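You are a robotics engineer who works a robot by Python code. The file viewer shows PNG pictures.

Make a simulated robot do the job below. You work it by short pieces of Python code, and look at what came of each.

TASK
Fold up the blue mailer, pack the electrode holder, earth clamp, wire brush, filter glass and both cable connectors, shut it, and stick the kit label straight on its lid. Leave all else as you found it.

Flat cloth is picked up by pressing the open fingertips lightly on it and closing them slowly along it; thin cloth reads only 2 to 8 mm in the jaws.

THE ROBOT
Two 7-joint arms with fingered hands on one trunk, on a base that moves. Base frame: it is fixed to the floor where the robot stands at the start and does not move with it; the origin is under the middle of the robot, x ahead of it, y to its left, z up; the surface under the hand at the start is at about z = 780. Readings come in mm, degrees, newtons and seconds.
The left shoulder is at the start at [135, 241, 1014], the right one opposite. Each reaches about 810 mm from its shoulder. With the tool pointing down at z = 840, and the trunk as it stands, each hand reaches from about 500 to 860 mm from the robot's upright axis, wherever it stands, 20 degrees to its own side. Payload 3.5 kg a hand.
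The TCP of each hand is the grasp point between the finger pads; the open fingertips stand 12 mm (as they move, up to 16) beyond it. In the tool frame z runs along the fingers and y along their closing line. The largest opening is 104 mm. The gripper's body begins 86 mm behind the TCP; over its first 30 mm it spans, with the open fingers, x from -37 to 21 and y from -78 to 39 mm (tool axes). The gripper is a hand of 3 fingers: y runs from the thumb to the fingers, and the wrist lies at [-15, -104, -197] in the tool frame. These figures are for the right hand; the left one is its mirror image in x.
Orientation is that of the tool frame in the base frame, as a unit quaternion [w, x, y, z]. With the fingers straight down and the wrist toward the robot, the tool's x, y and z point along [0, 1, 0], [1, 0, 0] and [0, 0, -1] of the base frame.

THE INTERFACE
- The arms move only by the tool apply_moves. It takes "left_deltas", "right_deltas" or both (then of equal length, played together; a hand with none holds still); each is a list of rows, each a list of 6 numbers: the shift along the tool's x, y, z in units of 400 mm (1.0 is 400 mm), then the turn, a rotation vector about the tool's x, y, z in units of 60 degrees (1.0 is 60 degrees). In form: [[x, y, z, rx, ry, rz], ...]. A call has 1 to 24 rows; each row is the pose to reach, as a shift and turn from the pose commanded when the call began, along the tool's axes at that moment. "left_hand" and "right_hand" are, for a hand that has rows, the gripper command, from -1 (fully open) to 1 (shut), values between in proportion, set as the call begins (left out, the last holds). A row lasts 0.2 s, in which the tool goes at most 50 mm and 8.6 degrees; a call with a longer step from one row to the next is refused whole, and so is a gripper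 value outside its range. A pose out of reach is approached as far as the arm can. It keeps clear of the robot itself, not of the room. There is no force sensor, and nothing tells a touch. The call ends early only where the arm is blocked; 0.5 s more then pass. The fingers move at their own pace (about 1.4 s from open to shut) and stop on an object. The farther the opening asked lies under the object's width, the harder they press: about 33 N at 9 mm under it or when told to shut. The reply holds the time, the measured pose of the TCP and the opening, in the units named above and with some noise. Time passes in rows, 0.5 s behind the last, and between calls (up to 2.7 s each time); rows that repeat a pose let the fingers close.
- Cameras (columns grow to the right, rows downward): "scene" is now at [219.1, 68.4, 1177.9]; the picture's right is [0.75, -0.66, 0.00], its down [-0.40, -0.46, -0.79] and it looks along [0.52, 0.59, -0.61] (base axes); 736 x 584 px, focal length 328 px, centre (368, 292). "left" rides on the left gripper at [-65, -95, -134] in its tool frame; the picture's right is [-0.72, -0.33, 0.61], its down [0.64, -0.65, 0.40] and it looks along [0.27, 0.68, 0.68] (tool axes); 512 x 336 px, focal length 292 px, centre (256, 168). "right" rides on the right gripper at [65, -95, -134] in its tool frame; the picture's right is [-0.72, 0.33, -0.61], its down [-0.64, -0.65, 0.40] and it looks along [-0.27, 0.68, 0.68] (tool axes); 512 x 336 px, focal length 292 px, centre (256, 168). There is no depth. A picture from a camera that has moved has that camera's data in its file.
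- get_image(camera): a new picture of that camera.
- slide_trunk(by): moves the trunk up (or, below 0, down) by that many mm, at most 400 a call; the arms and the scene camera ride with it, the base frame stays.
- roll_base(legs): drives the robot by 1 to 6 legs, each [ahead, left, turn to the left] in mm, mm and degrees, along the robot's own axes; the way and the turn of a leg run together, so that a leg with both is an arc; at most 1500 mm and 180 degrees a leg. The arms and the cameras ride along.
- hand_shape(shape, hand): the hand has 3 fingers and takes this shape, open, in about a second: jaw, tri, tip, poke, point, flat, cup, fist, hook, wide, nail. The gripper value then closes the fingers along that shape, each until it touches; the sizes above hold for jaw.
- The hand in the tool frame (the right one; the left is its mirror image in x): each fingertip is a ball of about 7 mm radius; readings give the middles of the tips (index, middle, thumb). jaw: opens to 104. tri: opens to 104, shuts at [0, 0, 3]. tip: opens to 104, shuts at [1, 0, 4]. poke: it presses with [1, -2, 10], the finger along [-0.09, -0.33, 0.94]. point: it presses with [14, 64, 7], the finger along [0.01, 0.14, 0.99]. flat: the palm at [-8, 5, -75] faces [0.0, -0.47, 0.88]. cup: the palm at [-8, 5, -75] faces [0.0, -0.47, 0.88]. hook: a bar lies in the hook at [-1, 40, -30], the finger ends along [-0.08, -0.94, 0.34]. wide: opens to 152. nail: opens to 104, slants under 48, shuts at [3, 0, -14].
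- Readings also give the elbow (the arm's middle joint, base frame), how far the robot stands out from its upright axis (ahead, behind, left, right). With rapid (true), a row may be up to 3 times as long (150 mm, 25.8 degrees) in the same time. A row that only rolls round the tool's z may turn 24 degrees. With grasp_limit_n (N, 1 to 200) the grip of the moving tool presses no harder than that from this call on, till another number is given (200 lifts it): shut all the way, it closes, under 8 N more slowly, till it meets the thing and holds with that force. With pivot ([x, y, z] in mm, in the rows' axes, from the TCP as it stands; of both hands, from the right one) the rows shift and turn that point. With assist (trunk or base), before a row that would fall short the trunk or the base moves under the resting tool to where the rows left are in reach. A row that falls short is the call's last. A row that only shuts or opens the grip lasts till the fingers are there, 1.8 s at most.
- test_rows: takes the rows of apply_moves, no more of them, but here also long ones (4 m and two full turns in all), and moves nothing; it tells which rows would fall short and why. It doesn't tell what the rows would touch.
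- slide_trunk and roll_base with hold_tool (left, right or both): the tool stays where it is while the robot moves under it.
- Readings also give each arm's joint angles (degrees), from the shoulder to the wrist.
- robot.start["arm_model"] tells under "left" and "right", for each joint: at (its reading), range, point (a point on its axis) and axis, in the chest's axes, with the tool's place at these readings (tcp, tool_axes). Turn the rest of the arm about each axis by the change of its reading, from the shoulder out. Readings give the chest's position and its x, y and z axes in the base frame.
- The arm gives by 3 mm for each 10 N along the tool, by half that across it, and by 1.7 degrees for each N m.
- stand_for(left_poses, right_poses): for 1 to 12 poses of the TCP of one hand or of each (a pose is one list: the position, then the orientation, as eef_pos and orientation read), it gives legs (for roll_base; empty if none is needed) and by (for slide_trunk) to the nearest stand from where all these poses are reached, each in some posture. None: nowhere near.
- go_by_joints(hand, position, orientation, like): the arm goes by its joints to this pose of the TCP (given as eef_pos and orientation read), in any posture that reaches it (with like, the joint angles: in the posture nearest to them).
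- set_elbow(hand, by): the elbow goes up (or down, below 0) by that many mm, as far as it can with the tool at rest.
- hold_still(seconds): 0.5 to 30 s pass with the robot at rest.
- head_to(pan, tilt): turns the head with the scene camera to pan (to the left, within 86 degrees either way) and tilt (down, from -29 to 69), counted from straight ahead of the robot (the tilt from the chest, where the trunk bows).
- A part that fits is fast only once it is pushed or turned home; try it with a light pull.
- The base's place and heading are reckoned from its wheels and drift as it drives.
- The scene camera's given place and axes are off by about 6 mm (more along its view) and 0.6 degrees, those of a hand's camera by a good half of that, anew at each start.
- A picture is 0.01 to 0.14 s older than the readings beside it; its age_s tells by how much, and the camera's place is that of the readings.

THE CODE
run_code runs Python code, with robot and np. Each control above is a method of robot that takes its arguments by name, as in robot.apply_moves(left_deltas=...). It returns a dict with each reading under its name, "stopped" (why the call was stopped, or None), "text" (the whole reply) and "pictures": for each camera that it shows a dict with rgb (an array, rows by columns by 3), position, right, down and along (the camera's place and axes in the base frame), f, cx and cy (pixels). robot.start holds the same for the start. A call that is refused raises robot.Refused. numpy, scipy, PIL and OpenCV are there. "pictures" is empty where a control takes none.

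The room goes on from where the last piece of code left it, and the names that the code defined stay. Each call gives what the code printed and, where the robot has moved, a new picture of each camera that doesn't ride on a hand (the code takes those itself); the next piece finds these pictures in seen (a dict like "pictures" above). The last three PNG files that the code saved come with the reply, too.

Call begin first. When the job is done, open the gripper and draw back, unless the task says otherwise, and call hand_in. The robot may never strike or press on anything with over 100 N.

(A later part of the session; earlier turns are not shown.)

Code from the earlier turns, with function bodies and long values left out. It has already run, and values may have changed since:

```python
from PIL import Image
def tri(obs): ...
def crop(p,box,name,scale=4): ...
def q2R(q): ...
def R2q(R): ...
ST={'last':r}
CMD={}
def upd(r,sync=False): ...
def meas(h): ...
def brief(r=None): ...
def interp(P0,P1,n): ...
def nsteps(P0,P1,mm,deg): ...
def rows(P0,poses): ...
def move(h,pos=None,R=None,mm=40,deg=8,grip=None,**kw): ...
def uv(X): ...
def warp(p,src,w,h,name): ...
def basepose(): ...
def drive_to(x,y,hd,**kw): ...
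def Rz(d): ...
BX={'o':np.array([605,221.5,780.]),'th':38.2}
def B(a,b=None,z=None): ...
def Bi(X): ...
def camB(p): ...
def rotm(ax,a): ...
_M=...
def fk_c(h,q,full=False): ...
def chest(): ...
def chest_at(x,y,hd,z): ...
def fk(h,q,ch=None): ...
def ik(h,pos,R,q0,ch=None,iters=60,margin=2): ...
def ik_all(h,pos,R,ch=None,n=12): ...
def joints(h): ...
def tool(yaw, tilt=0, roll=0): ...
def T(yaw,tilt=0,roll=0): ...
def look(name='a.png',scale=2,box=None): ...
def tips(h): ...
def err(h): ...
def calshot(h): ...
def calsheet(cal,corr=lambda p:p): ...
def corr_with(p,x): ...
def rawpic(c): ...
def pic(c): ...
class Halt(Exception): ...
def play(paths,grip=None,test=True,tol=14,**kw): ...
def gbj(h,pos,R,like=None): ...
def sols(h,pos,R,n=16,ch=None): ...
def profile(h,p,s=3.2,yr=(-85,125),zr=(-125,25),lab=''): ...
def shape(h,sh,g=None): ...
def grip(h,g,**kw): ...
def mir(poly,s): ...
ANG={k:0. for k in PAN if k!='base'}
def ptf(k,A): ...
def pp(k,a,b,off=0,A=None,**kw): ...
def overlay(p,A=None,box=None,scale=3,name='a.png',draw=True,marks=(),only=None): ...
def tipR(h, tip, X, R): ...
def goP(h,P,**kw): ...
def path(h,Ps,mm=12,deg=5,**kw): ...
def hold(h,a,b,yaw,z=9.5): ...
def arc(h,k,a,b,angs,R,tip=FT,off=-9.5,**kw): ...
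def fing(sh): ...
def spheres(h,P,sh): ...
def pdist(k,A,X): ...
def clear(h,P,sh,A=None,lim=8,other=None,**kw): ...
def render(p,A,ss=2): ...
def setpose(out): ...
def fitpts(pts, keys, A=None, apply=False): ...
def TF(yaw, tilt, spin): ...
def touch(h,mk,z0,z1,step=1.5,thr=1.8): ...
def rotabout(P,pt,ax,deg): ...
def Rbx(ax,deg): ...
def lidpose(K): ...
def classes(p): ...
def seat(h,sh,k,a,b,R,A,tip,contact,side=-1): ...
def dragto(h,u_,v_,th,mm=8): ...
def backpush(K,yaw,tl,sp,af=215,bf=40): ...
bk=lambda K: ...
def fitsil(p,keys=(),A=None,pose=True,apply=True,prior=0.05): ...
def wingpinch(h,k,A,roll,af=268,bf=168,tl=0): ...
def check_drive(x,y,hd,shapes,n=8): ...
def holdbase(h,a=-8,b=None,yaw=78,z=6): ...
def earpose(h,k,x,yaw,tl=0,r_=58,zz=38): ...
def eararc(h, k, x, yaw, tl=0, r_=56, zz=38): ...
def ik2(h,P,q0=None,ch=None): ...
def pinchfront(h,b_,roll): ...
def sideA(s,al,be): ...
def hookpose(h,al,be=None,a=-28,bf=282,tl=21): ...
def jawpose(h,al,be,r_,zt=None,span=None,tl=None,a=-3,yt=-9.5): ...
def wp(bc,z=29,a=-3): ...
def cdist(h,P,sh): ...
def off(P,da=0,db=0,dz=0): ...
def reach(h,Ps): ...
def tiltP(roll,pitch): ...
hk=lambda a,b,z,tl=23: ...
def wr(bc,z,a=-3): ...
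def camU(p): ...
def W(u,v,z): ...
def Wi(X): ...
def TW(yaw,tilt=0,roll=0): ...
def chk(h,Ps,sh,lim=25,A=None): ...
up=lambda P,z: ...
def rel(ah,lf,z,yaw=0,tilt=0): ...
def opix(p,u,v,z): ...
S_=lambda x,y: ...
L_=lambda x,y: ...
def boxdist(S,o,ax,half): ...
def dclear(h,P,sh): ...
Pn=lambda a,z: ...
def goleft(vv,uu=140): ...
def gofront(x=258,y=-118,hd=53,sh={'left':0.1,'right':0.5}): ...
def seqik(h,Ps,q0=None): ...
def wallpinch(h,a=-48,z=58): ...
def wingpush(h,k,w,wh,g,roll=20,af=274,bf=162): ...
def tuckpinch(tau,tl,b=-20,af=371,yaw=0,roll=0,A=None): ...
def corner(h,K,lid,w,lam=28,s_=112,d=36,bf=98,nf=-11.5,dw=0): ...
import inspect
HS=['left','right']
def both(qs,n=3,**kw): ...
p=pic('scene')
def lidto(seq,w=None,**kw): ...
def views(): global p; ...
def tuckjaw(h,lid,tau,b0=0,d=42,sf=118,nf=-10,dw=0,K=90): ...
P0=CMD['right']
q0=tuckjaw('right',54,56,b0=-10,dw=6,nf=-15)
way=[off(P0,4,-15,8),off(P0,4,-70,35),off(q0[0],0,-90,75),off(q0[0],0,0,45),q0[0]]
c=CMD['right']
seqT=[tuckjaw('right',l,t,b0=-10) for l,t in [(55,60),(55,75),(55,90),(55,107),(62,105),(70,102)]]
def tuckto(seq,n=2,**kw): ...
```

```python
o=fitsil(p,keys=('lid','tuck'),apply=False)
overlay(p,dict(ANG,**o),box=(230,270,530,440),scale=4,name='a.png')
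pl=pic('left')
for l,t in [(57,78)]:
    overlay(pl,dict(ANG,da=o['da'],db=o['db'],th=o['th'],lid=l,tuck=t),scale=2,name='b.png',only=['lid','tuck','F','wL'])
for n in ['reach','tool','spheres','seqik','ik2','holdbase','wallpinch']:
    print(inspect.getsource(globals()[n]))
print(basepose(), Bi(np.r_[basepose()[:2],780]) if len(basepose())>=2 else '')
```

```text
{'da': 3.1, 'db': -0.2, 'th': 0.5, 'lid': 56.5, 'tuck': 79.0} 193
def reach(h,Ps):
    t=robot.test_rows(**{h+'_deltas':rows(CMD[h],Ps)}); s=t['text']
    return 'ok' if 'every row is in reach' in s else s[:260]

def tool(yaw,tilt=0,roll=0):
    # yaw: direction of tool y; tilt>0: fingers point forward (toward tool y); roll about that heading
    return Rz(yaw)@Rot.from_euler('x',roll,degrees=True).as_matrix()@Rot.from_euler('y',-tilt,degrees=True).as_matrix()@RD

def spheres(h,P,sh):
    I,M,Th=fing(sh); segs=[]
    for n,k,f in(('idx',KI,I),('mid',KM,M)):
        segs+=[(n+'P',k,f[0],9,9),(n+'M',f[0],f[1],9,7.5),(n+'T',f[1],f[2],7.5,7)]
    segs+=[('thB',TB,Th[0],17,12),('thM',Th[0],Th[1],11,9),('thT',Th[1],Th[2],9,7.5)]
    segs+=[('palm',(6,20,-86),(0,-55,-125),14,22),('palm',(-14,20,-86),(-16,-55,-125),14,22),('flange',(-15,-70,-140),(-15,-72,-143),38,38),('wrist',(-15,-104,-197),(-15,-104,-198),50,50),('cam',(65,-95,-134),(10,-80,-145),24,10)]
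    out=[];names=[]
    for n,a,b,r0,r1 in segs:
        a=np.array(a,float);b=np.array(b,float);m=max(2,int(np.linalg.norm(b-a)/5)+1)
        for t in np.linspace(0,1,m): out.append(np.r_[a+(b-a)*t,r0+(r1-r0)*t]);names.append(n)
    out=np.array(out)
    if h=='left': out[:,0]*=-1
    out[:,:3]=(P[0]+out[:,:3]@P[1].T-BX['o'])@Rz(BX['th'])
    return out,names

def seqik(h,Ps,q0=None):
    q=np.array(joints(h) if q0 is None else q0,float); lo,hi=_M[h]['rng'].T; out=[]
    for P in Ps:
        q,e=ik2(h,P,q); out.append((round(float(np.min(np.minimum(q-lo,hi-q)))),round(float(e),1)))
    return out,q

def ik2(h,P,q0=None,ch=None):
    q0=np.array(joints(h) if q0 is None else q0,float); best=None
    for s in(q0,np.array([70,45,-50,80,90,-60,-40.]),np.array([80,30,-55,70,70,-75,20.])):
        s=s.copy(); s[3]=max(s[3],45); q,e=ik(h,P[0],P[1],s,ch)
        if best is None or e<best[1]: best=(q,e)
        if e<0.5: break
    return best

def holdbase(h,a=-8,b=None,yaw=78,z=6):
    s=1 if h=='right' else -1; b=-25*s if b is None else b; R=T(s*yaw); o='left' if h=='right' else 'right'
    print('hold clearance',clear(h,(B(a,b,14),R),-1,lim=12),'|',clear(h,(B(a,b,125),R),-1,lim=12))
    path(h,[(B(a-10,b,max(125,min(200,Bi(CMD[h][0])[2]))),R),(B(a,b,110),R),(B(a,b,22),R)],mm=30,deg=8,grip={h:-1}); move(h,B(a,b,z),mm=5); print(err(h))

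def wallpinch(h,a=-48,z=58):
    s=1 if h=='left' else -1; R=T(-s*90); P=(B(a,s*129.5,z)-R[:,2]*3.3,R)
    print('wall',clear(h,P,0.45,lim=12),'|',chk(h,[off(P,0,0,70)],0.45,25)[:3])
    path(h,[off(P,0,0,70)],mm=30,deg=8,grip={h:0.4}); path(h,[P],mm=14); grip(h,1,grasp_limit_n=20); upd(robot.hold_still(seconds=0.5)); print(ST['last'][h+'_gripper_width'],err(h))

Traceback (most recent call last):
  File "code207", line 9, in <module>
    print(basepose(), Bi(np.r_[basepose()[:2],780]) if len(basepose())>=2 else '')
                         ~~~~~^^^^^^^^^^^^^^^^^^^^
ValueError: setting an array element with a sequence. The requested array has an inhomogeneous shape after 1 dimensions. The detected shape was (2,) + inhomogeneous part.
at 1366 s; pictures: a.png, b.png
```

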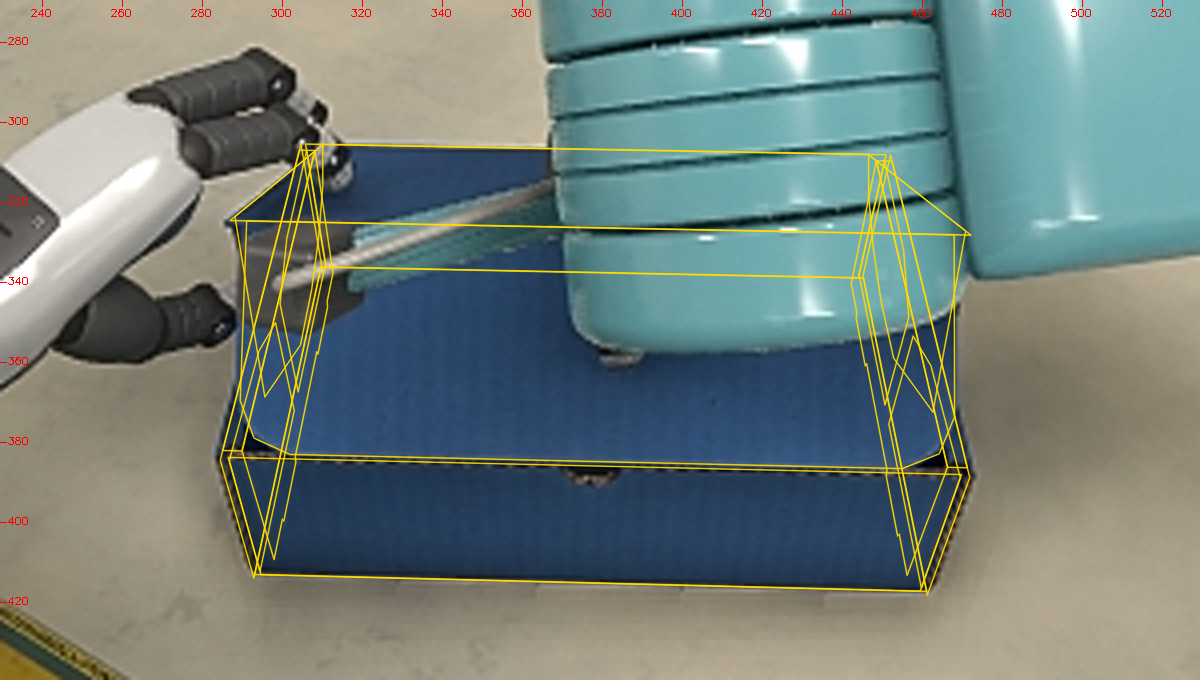

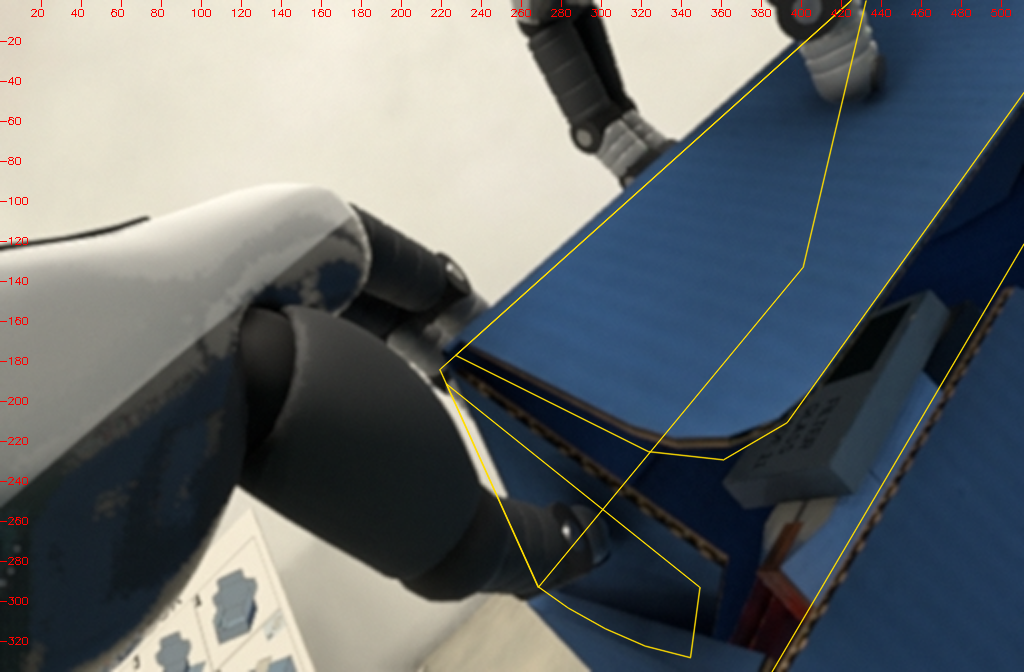

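```python
setpose(o); print(ANG['lid'],ANG['tuck'],BX)
res=[]
for g in (-0.6,1):
  for yaw in (-60,-70,-80,-86,-92):
    for tilt in (0,15,30):
      for roll in (-25,-15,-5,5,15,25):
        R=T(yaw,tilt,roll); P=(B(100,10,60),R)
        S,n=spheres('left',P,g); n=np.array(n)
        low=S[:,2]<88
        i=np.argmin(np.where(low,S[:,0]-S[:,3],1e9)); da=83.3-(S[i,0]-S[i,3]); P=off(P,da,0,0); S[:,0]+=da
        gaps={k:round(float((S[n==k,0]-S[n==k,3])[-1]-83.3),1) for k in('idxT','midT','thT')}
        if n[i] not in gaps or S[i,2]>72: continue
        q,e=ik2('left',P); lo,hi=_M['left']['rng'].T
        if e<1: res.append((g,yaw,tilt,roll,Bi(P[0]).round().tolist(),gaps,round(float(np.min(np.minimum(q-lo,hi-q)))),round(q[3]),clear('left',P,g,lim=6,other=(CMD['right'],-0.1))))
for r_ in res: print(r_)
```

```text
56.5 79.0 {'o': array([598.5, 317.2, 780. ]), 'th': 51.600000000000016}
(1, -80, 15, -5, [96.0, 10.0, 60.0], {'idxT': 0.0, 'midT': 16.3, 'thT': 7.3}, 7, 29, 'K:idxT:1 lid:thM:1')
at 1366 s; pictures: none, as the robot has not moved
```

```python
print(basepose(), {k:ST['last'][k] for k in ST['last'] if 'chest' in k or 'stands' in k or 'elbow' in k})
print(Bi(np.r_[basepose()[0][:2],780]))
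```

```text
(array([ 256. , -117.2,    0. ]), np.float64(0.9232791743050003)) {'left_elbow': [9.3, 364.7, 1012.0], 'right_elbow': [742.4, 7.1, 1106.6], 'stands out': [571.0, 240.0, 558.0, 360.0], 'chest position': [305.0, -59.8, 1110.9], 'chest axes': [[0.5902, 0.7781, -0.2151], [-0.7967, 0.6043, -0.0001], [0.13, 0.1715, 0.9766]]}
[-553.2   -1.4    0. ]
at 1366 s; pictures: none, as the robot has not moved
```

```python
def brace(g,yaw,tilt,roll,b=10,z=60,gap=0):
    R=T(yaw,tilt,roll); P=(B(100,b,z),R)
    S,n=spheres('left',P,g); n=np.array(n)
    low=(S[:,2]<88)&(np.abs(S[:,1])<138)
    i=np.argmin(np.where(low,S[:,0]-S[:,3],1e9)); da=83.3+gap-(S[i,0]-S[i,3]); P=off(P,da,0,0); S[:,0]+=da
    gaps={k:(round(float((S[n==k,0]-S[n==k,3])[-1]-83.3),1),round(float(S[n==k,1][-1])),round(float(S[n==k,2][-1]))) for k in('idxT','midT','thT')}
    return P,n[i],S[i,2],gaps
Rs=[tuckjaw('right',l,t,b0=-10)[0] for l,t in [(56,90),(56,107),(70,102)]]
for fw,cz in [(0,1111),(0,1040),(0,990),(40,1111),(40,1040)]:
    ch=chest_at(256+fw*np.cos(0.923),-117.2+fw*np.sin(0.923),52.9,cz)
    lo,hi=_M['right']['rng'].T
    print('---',fw,cz,[(round(e,1),round(float(np.min(np.minimum(q-lo,hi-q))))) for q,e in [ik2('right',P,ch=ch) for P in Rs]])
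    lo,hi=_M['left']['rng'].T
    for g,b in ((-0.6,20),(1,0)):
      for yaw in (-70,-86):
        for tilt in (0,15):
          for roll in (-15,-5):
            P,nm,zz,gaps=brace(g,yaw,tilt,roll,b)
            if nm not in gaps or zz>72: continue
            q,e=ik2('left',P,ch=ch)
            if e<1: print((g,yaw,tilt,roll),gaps,round(float(np.min(np.minimum(q-lo,hi-q)))),round(q[3]),clear('left',P,g,lim=6,other=(CMD['right'],-0.1)))
```

```text
--- 0 1111 [(np.float64(0.0), 14), (np.float64(0.2), 11), (np.float64(0.1), 4)]
--- 0 1040 [(np.float64(0.3), 6), (np.float64(0.3), 4), (np.float64(0.0), 2)]
(-0.6, -70, 0, -15) {'idxT': (28.3, -28, 58), 'midT': (43.5, -22, 53), 'thT': (0.0, 66, 58)} 3 29 K:thT:1 lid:thM:4
(-0.6, -86, 15, -15) {'idxT': (7.6, -28, 71), 'midT': (23.8, -27, 66), 'thT': (0.0, 67, 46)} 2 17 K:thT:1
(1, -70, 0, -15) {'idxT': (0.0, -3, 59), 'midT': (15.0, 4, 55), 'thT': (7.1, 1, 59)} 4 37 K:idxT:1 lid:thM:4
(1, -86, 0, -5) {'idxT': (0.0, -1, 58), 'midT': (16.8, 2, 57), 'thT': (7.6, 0, 60)} 2 35 K:idxT:1 lid:idxM:2
(1, -86, 15, -15) {'idxT': (0.0, -2, 59), 'midT': (16.3, 1, 55), 'thT': (7.8, 0, 59)} 9 11 K:idxT:1 lid:idxM:6
(1, -86, 15, -5) {'idxT': (0.0, -2, 58), 'midT': (16.8, 1, 57), 'thT': (7.6, 0, 60)} 2 46 K:idxT:1 lid:idxM:1
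--- 0 990 [(np.float64(0.0), 2), (np.float64(0.0), 2), (np.float64(0.0), 2)]
(-0.6, -70, 0, -15) {'idxT': (28.3, -28, 58), 'midT': (43.5, -22, 53), 'thT': (0.0, 66, 58)} 3 42 K:thT:1 lid:thM:4
(-0.6, -86, 0, -15) {'idxT': (1.3, -29, 58), 'midT': (17.5, -28, 53), 'thT': (0.0, 69, 58)} 2 18 K:thT:1 lid:thM:5
(-0.6, -86, 15, -15) {'idxT': (7.6, -28, 71), 'midT': (23.8, -27, 66), 'thT': (0.0, 67, 46)} 3 40 K:thT:1
(1, -70, 0, -15) {'idxT': (0.0, -3, 59), 'midT': (15.0, 4, 55), 'thT': (7.1, 1, 59)} 6 48 K:idxT:1 lid:thM:4
(1, -86, 0, -5) {'idxT': (0.0, -1, 58), 'midT': (16.8, 2, 57), 'thT': (7.6, 0, 60)} 3 46 K:idxT:1 lid:idxM:2
(1, -86, 15, -15) {'idxT': (0.0, -2, 59), 'midT': (16.3, 1, 55), 'thT': (7.8, 0, 59)} 3 39 K:idxT:1 lid:idxM:6
(1, -86, 15, -5) {'idxT': (0.0, -2, 58), 'midT': (16.8, 1, 57), 'thT': (7.6, 0, 60)} 4 56 K:idxT:1 lid:idxM:1
--- 40 1111 [(np.float64(0.1), 7), (np.float64(0.0), 4), (np.float64(0.0), 2)]
(-0.6, -70, 0, -15) {'idxT': (28.3, -28, 58), 'midT': (43.5, -22, 53), 'thT': (0.0, 66, 58)} 2 38 K:thT:1 lid:thM:4
(-0.6, -86, 15, -15) {'idxT': (7.6, -28, 71), 'midT': (23.8, -27, 66), 'thT': (0.0, 67, 46)} 8 27 K:thT:1
(1, -70, 0, -15) {'idxT': (0.0, -3, 59), 'midT': (15.0, 4, 55), 'thT': (7.1, 1, 59)} 2 44 K:idxT:1 lid:thM:4
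(1, -86, 0, -5) {'idxT': (0.0, -1, 58), 'midT': (16.8, 2, 57), 'thT': (7.6, 0, 60)} 5 43 K:idxT:1 lid:idxM:2
(1, -86, 15, -15) {'idxT': (0.0, -2, 59), 'midT': (16.3, 1, 55), 'thT': (7.8, 0, 59)} 6 25 K:idxT:1 lid:idxM:6
(1, -86, 15, -5) {'idxT': (0.0, -2, 58), 'midT': (16.8, 1, 57), 'thT': (7.6, 0, 60)} 8 50 K:idxT:1 lid:idxM:1
--- 40 1040 [(np.float64(0.0), 2), (np.float64(0.0), 3), (np.float64(0.1), 3)]
(-0.6, -70, 0, -15) {'idxT': (28.3, -28, 58), 'midT': (43.5, -22, 53), 'thT': (0.0, 66, 58)} 4 57 K:thT:1 lid:thM:4
(-0.6, -86, 0, -15) {'idxT': (1.3, -29, 58), 'midT': (17.5, -28, 53), 'thT': (0.0, 69, 58)} 4 45 K:thT:1 lid:thM:5
(-0.6, -86, 15, -15) {'idxT': (7.6, -28, 71), 'midT': (23.8, -27, 66), 'thT': (0.0, 67, 46)} 2 54 K:thT:1
(1, -70, 0, -15) {'idxT': (0.0, -3, 59), 'midT': (15.0, 4, 55), 'thT': (7.1, 1, 59)} 2 61 K:idxT:1 lid:thM:4
(1, -86, 0, -15) {'idxT': (0.0, -1, 59), 'midT': (16.5, 2, 55), 'thT': (7.9, 0, 59)} 3 40 K:idxT:1
(1, -86, 0, -5) {'idxT': (0.0, -1, 58), 'midT': (16.8, 2, 57), 'thT': (7.6, 0, 60)} 2 60 K:idxT:1 lid:idxM:2
(1, -86, 15, -15) {'idxT': (0.0, -2, 59), 'midT': (16.3, 1, 55), 'thT': (7.8, 0, 59)} 3 53 K:idxT:1 lid:idxM:6
(1, -86, 15, -5) {'idxT': (0.0, -2, 58), 'midT': (16.8, 1, 57), 'thT': (7.6, 0, 60)} 2 66 K:idxT:1 lid:idxM:1
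at 1366 s; pictures: none, as the robot has not moved
```

```python
PB,nm,zz,gaps=brace(1,-80,18,-7,b=0,z=63,gap=0.5); print(nm,zz,gaps,Bi(PB[0]))
P0=CMD['left']
wayL=[off(P0,4,15,8),off(P0,6,65,35),off(PB,-20,130,110),off(PB,4,40,60),off(PB,5,0,22),off(PB,4,0,0),PB]
print(chk('left',wayL[:2],-0.05,lim=5))
c=CMD['left'];CMD['left']=wayL[1];print(chk('left',wayL[2:],0.6,lim=8));CMD['left']=c
print(reach('left',wayL))
print([clear('left',P,0.6,lim=0,other=(CMD['right'],-0.1)) for P in wayL])
```

```text
idxT 61.20602723326306 {'idxT': (0.5, -3, 61), 'midT': (16.8, 2, 59), 'thT': (7.8, 0, 63)} [96.6  0.  63. ]
[((-21, 117, 141), 'wL:thT:3')]
[((102, 0, 85), 'K:thT:6 lid:thT:6'), ((101, 0, 78), 'K:thM:5 lid:thM:5'), ((101, 0, 70), 'K:thM:4 lid:thM:4'), ((101, 0, 63), 'K:thM:3 lid:thM:3'), ((99, 0, 63), 'K:thM:2 lid:thM:2'), ((98, 0, 63), 'K:thM:1 lid:thM:1'), ((97, 0, 63), 'K:thM:-1 lid:thM:-1')]
ok
['lid:idxT:-1', '', '', '', '', '', 'K:thM:-1 lid:thM:-1']
at 1366 s; pictures: scene
```

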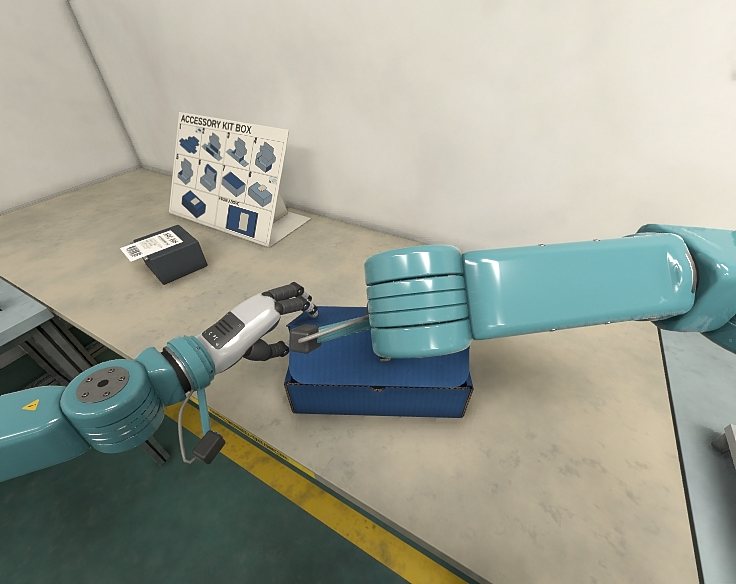

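```python
grip('left',-0.05)
path('left',wayL[:2],mm=12)
path('left',wayL[2:4],mm=30,deg=8,grip={'left':0.95})
path('left',wayL[4:6],mm=12)
print(err('left'),np.round(tips('left')), joints('left'))
views()
o=fitsil(p,keys=('lid','tuck'),apply=False)
overlay(pic('left'),dict(ANG,**o),scale=2,name='c.png',only=['lid','tuck','K','wL','SL'])
```

```text
Traceback (most recent call last):
  File "code212", line 5, in <module>
    path('left',wayL[4:6],mm=12)
    ~~~~^^^^^^^^^^^^^^^^^^^^^^^^
  File "code21", line 7, in path
    return play({h:out},**kw)
  File "code16", line 10, in play
    raise Halt('REACH: '+t['text'][:700])
Halt: REACH: left hand would fall short: row 7 (row 7: the arm is stretched; short by 12.0 mm and 0.0 degrees; the last pose is in reach with the trunk moved by -100.0 mm; with assist the robot looks for a place from which the rows are in reach)
left fingertips at the last pose, as now bent (base frame): [[665.0, 387.0, 843.0], [673.0, 402.0, 841.0], [656.0, 398.0, 839.0]]
at 1372 s; pictures: scene
```

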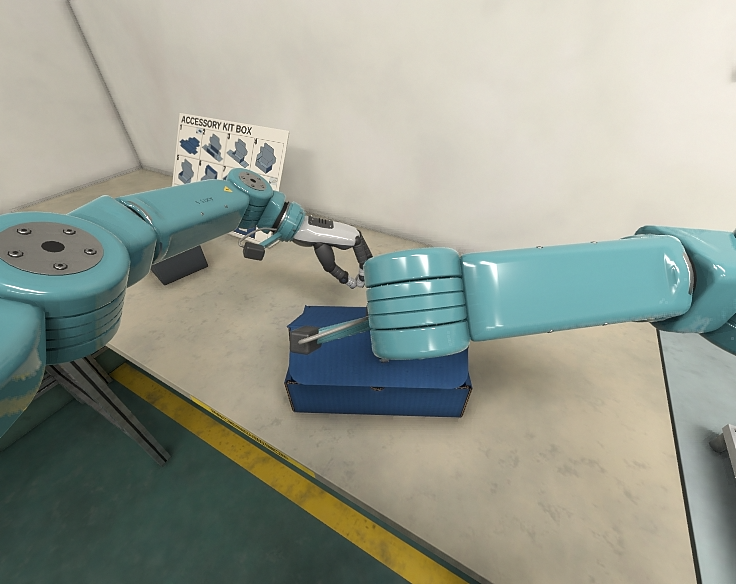

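```python
print(joints('left'),err('left'))
for tl,zz_,b_,rl in [(26,68,0,-7),(26,68,8,-7),(32,68,5,-7),(32,66,0,-9),(38,68,0,-9)]:
    PB,nm,zz,gaps=brace(0.95,-80,tl,rl,b=b_,z=zz_,gap=0.5)
    ps=interp(CMD['left'],off(PB,5,0,25),4)+[off(PB,5,0,12),off(PB,4,0,0),PB]
    print(tl,zz_,b_,nm,round(zz),gaps,clear('left',PB,0.95,lim=8,other=(CMD['right'],-0.1)),reach('left',ps)[:120])
```

```text
[ 104.     7.4 -121.    29.1   -4.2   65.1  100.1] (array([2. , 0.8, 1.5]), array([-0.1,  0.2, -0. ]))
26 68 0 thM 86 {'idxT': (1.8, -5, 67), 'midT': (18.0, 0, 65), 'thT': (8.0, 2, 67)} K:thM:1 lid:cam:1 wL:cam:1 ok
26 68 8 thM 86 {'idxT': (1.8, 3, 67), 'midT': (18.0, 8, 65), 'thT': (8.0, 10, 67)} K:thM:1 lid:thM:1 wL:cam:5 ok
32 68 5 thM 88 {'idxT': (3.9, 0, 68), 'midT': (20.1, 5, 65), 'thT': (10.1, 7, 67)} K:thM:2 lid:cam:-1 wL:cam:-1 ok
32 66 0 thM 86 {'idxT': (3.2, -5, 66), 'midT': (19.4, 0, 63), 'thT': (9.4, 2, 65)} K:thB:1 lid:cam:-4 wL:cam:-4 left hand would fall short: row 6 (row 6: the arm is stretched; short by 13.0 mm and 0.0 degrees; another posture of the
38 68 0 thM 86 {'idxT': (5.0, -5, 68), 'midT': (21.2, 0, 65), 'thT': (11.1, 2, 66)} K:thB:0 lid:cam:-2 wL:cam:-2 left hand would fall short: row 5, 6 (row 5: the arm is stretched; short by 7.0 mm and 0.0 degrees; another posture of t
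at 1372 s; pictures: scene
```

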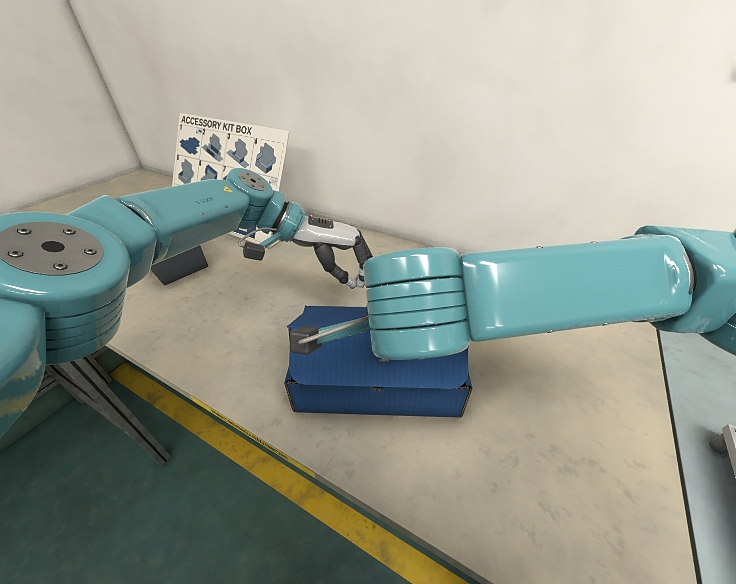

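```python
r=upd(robot.slide_trunk(by=-40,hold_tool='both')); print(r['stopped'],[err(h) for h in HS],ST['last']['chest position'])
PB,nm,zz,gaps=brace(0.95,-80,18,-7,b=3,z=65,gap=0.5)
ps=interp(CMD['left'],off(PB,5,0,25),4)+[off(PB,5,0,12),off(PB,4,0,0),PB]
print(nm,round(zz),gaps,clear('left',PB,0.95,lim=15,other=(CMD['right'],-0.1)),reach('left',ps)[:120])
print(reach('right',[tuckjaw('right',l,t,b0=-10)[0] for l,t in [(56,90),(56,107),(62,105),(70,102)]]))
```

```text
None [(array([ 3.6, -0.3,  1. ]), array([-0.1,  0.2, -0. ])), (array([0.4, 0.3, 2.3]), array([-0.2,  0.2, -0.2]))] [313.1, -48.3, 1075.2]
thM 87 {'idxT': (0.6, -2, 64), 'midT': (16.9, 3, 62), 'thT': (7.0, 5, 64)} K:idxT:1 lid:thM:2 wL:cam:14 ok
ok
at 1374 s; pictures: scene
```

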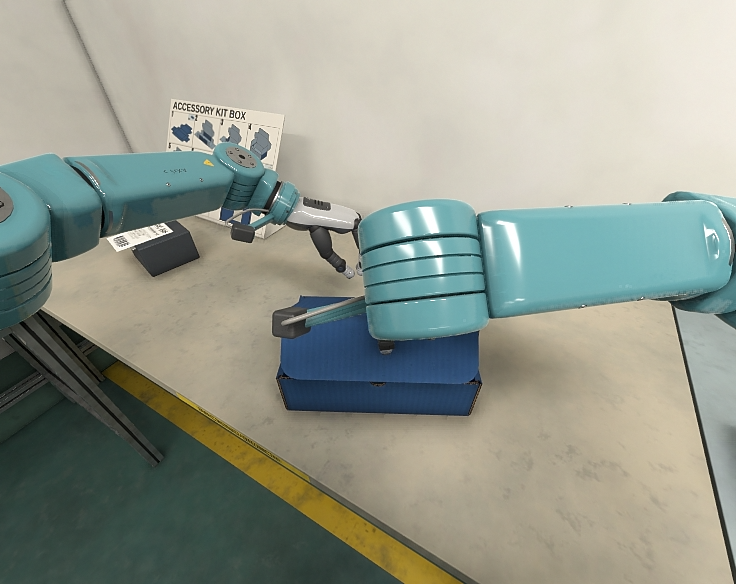

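```python
play({'left':ps[:-1]})
print(err('left'),err('right'),np.round(tips('left')), joints('left'))
views()
o=fitsil(p,keys=('lid','tuck'),apply=False)
overlay(pic('left'),dict(ANG,**o),scale=2,name='c.png',only=['lid','tuck','K','wL','SL'])
```

```text
(array([2.6, 0.2, 0.4]), array([-0.1,  0.1, -0.1])) (array([0.4, 0.2, 2.1]), array([-0.2,  0.2, -0.2])) [[ 99.  -8.  65.]
 [116.  -5.  62.]
 [100.  11.  61.]] [ 107.1    7.4 -121.9   38.6   -3.6   55.8  100.7]
{'da': 1.7, 'db': -0.1, 'th': -0.3, 'lid': 56.6, 'tuck': 73.8} 327
at 1375 s; pictures: scene, a.png, b.png, c.png
```

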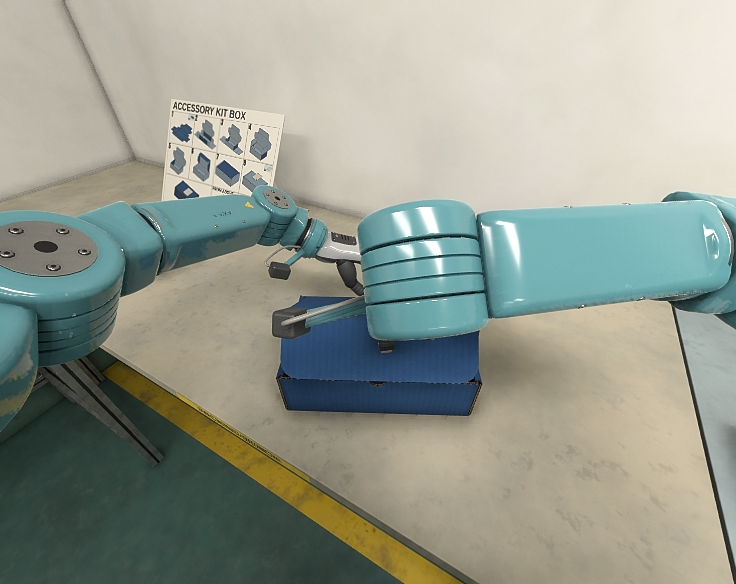

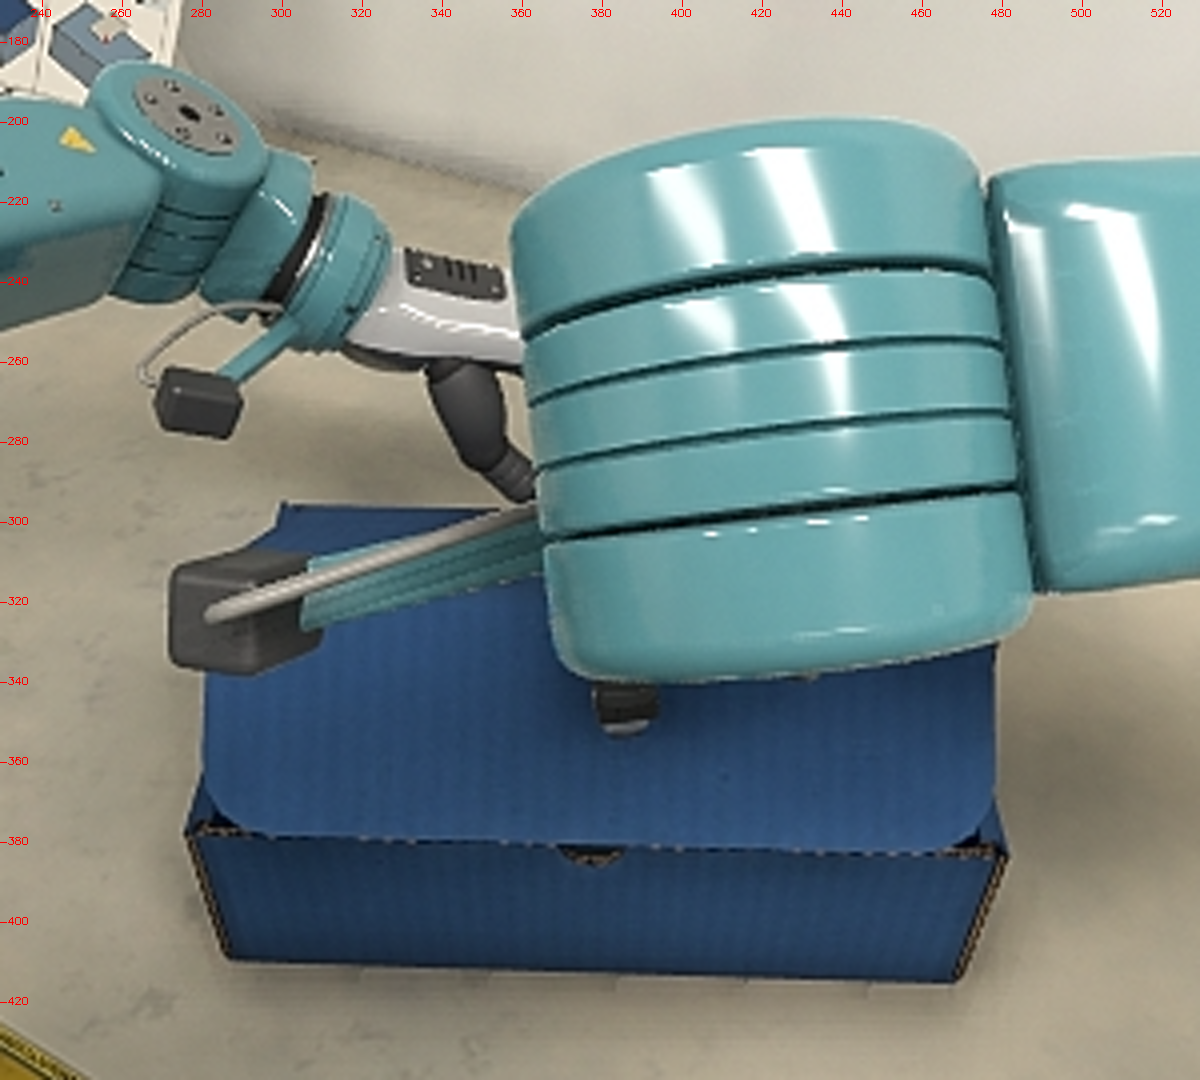

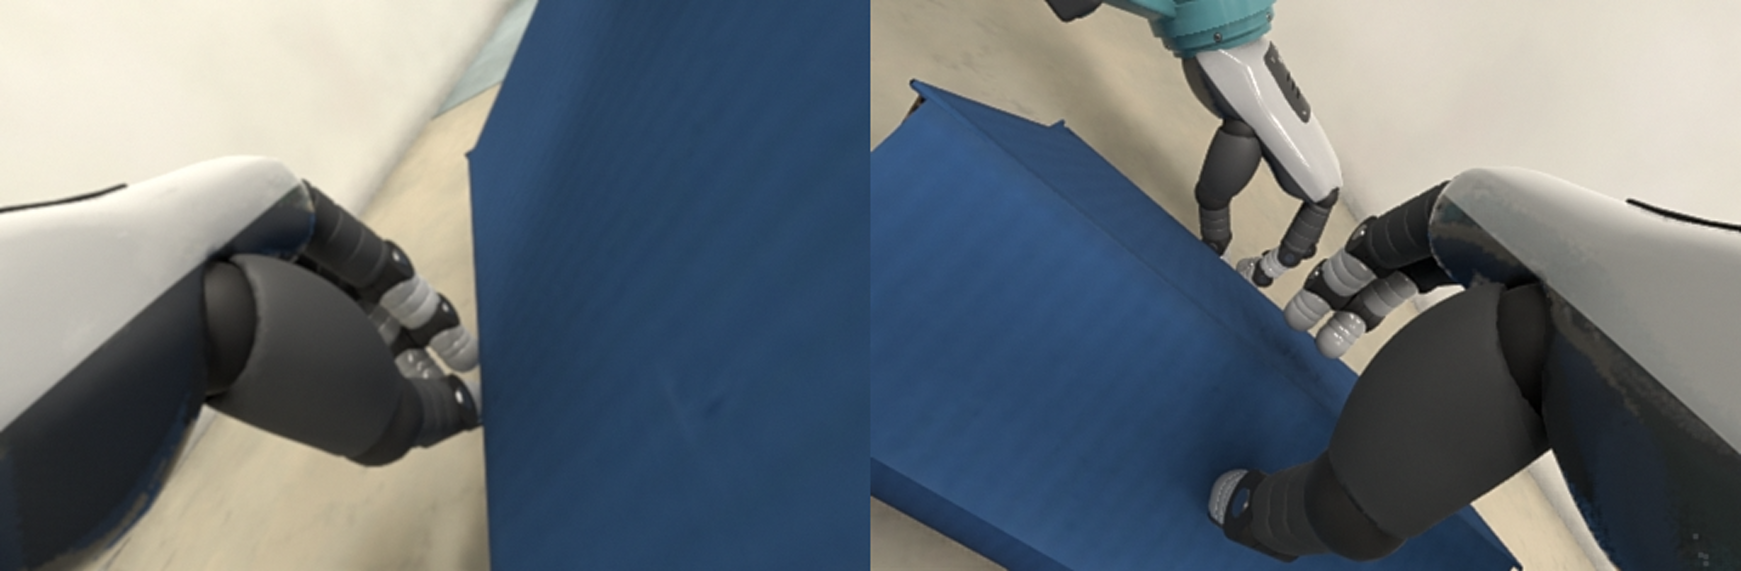

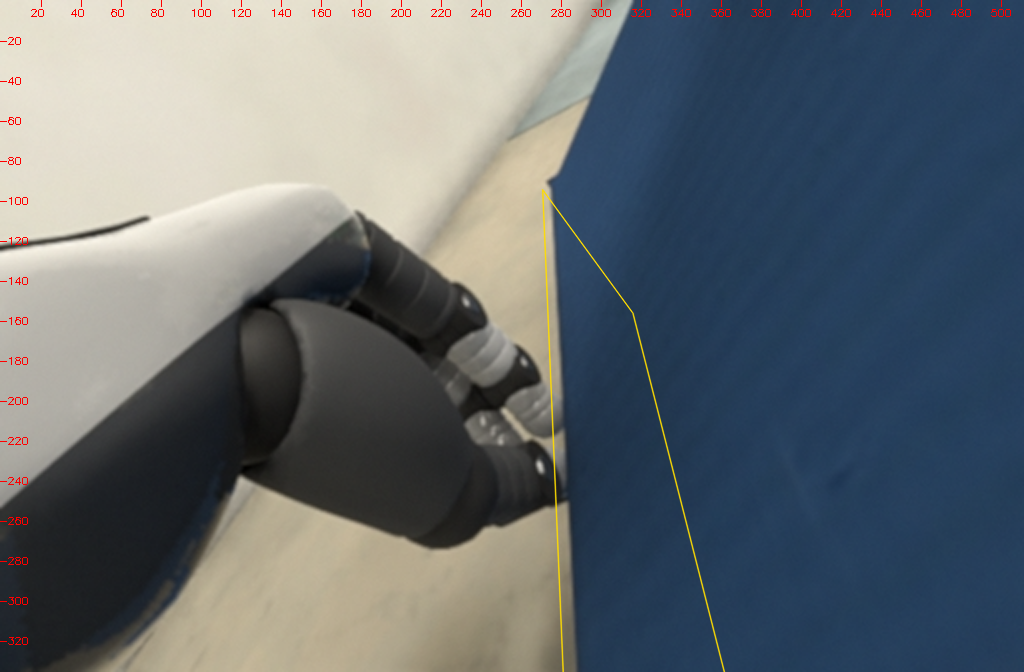

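```python
setpose({'da':1.2,'th':-0.2})
path('left',[off(CMD['left'],-7.5,0,0)],mm=4)
print(np.round(tips('left'),1))
def tuckjaw(h,lid,tau,b0=0,d=42,sf=120,nf=-9,dw=0,K=90,LL=160):
    A=dict(ANG,K=K,lid=lid,tuck=tau); Rl,tl_=ptf('lid',A)
    L=lambda ss,bb,n: Rl@np.array([164+ss,bb,n])+tl_
    t=np.radians(tau); th=L(LL+d*np.cos(t)+(9+dw)*np.sin(t),b0,d*np.sin(t)-(9+dw)*np.cos(t)); f=L(sf,b0,nf)
    y=f-th; span=np.linalg.norm(y); y/=span; z=np.array([y[2],0,-y[0]])
    R=np.array([np.cross(y,z),y,z]).T; g=float(np.clip(1-(span-14.5)/52,-1,1))
    return (B((f+th)/2-z*3.2-[0,0,1.5]),Rz(BX['th'])@R),g,A
tuckto([(56,80),(56,89),(56,98),(56,107)],d=40)
print(np.round(tips('left'),1))
views()
o=fitsil(p,keys=('lid','tuck'),apply=False)
overlay(p,dict(ANG,**o),box=(230,270,530,440),scale=4,name='c.png')
```

```text
[[ 90.1  -8.1  66.8]
 [107.5  -5.   64. ]
 [ 91.6  10.3  62.5]]
[-1.   1.1  3.4] [[-16.0, -2.0, 159.0], [-14.0, -19.0, 160.0], [-75.0, -9.0, 139.0]]
[[ 90.3  -7.5  67. ]
 [107.7  -4.5  64.2]
 [ 93.5  11.1  61.6]]
{'da': 3.3, 'db': 1.0, 'th': 0.7, 'lid': 59.4, 'tuck': 107.0} 325
at 1380 s; pictures: scene, a.png, b.png, c.png
```

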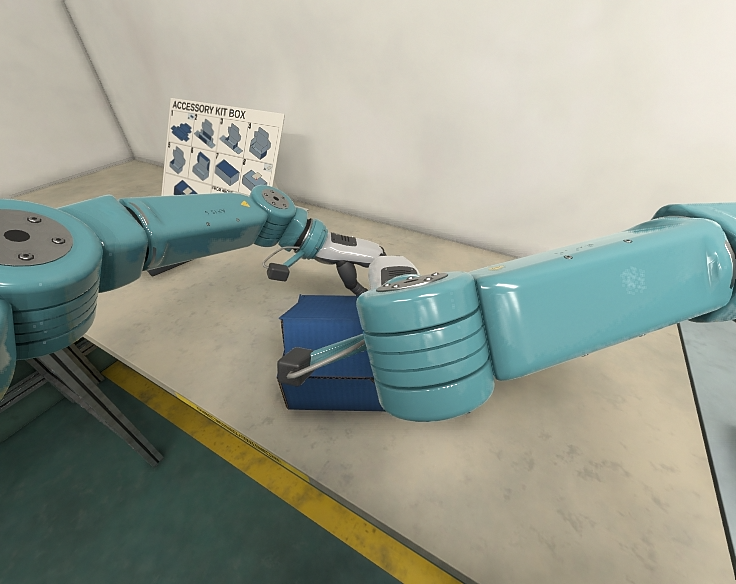

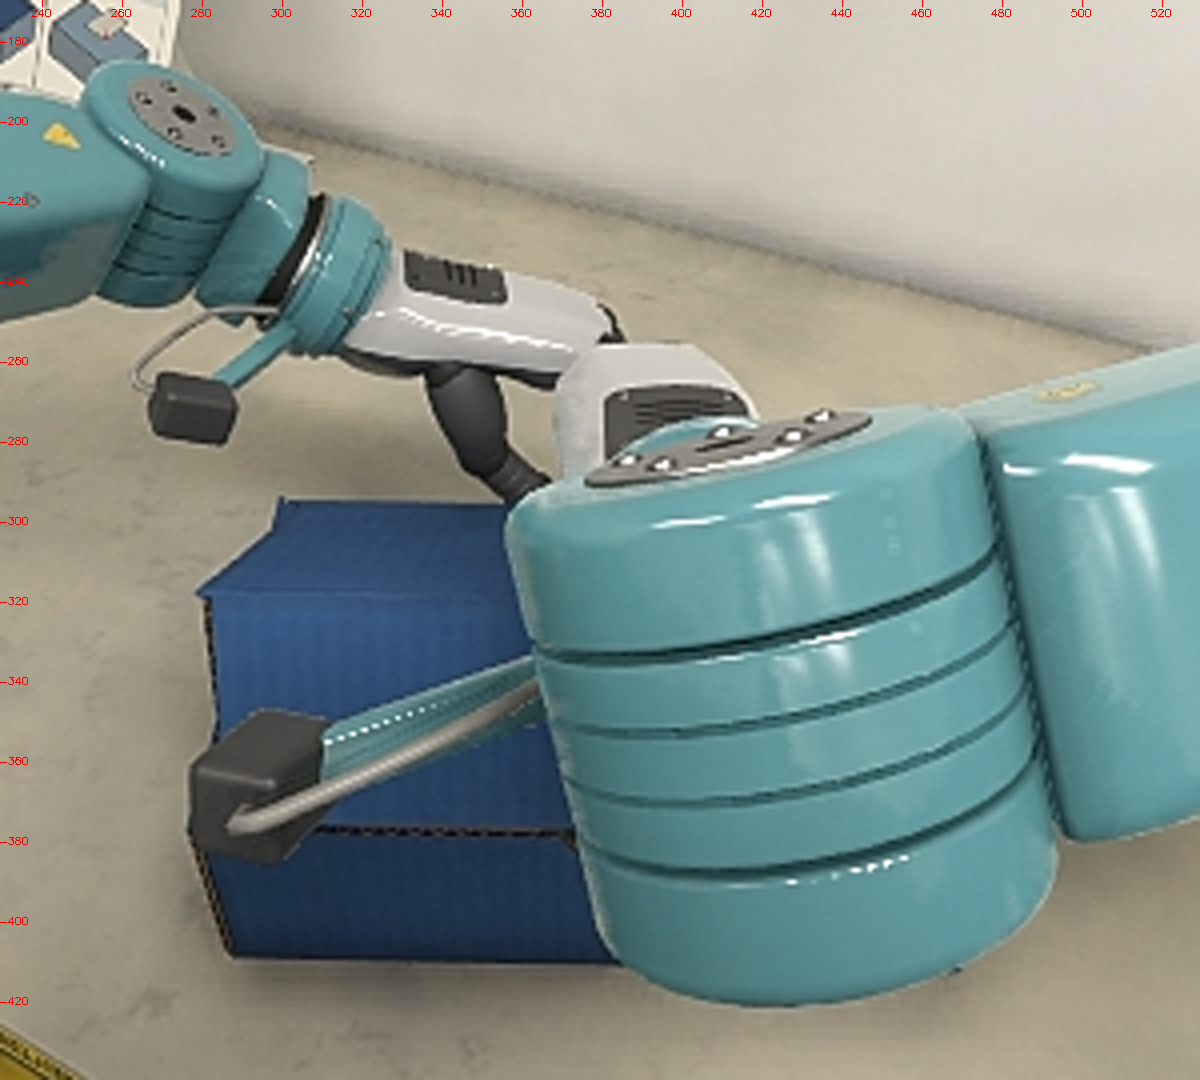

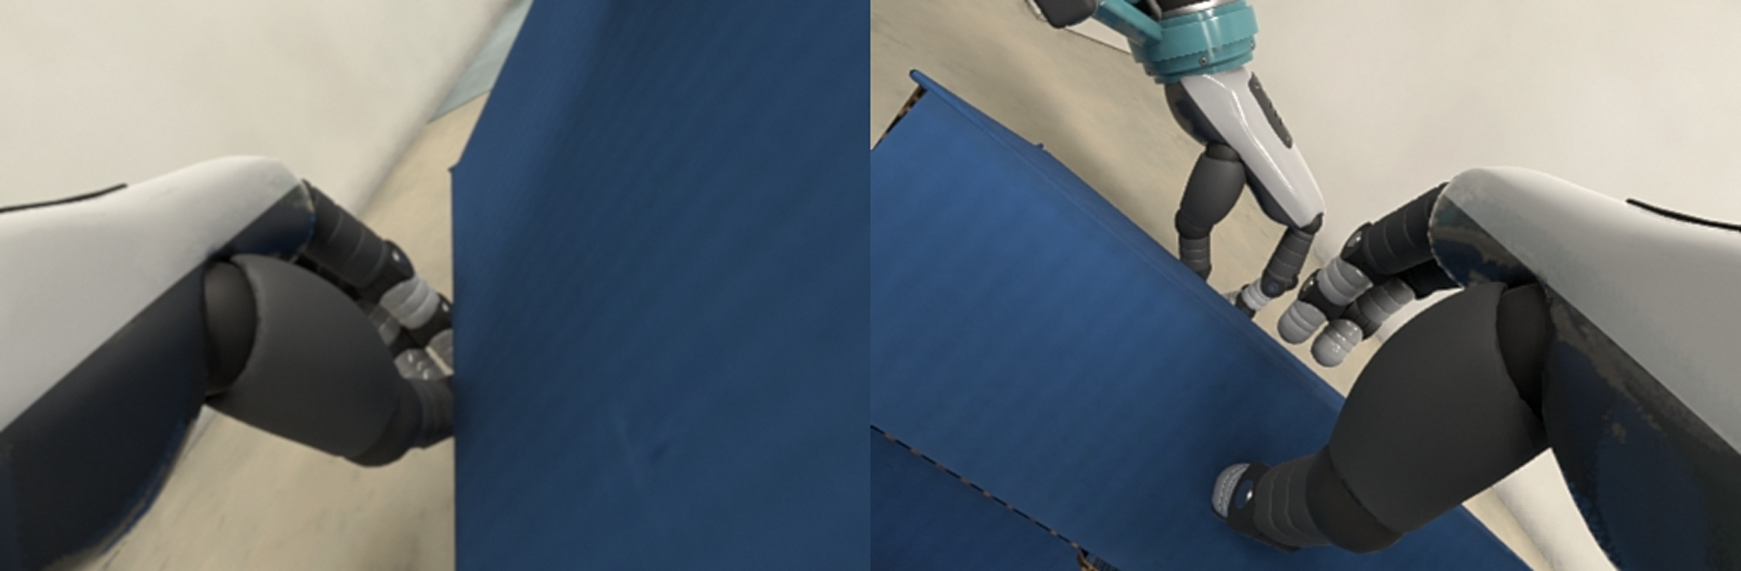

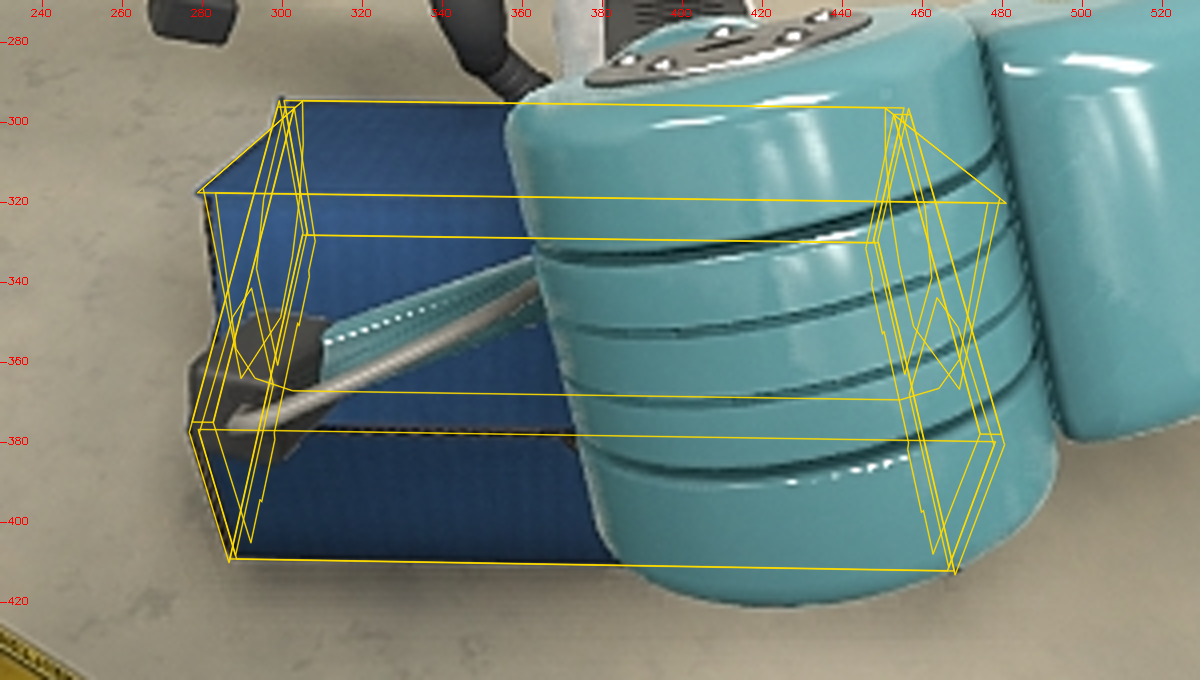

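```python
pr=pic('right')
def enh(name,gain=2.2):
    im=np.array(Image.open(name)).astype(np.float32)/255; Image.fromarray((np.clip(im*gain,0,1)**0.9*255).astype(np.uint8)).save(name)
overlay(pr,box=(0,200,260,336),scale=5,name='a.png',draw=False); enh('a.png')
overlay(p,box=(265,305,400,420),scale=8,name='b.png',draw=False); enh('b.png')
overlay(pr,dict(ANG,**dict(o,tuck=92)),scale=2.5,name='c.png',only=['F','tuck','lid']); enh('c.png',1.6)
```

```text
at 1380 s; pictures: a.png, b.png, c.png
```

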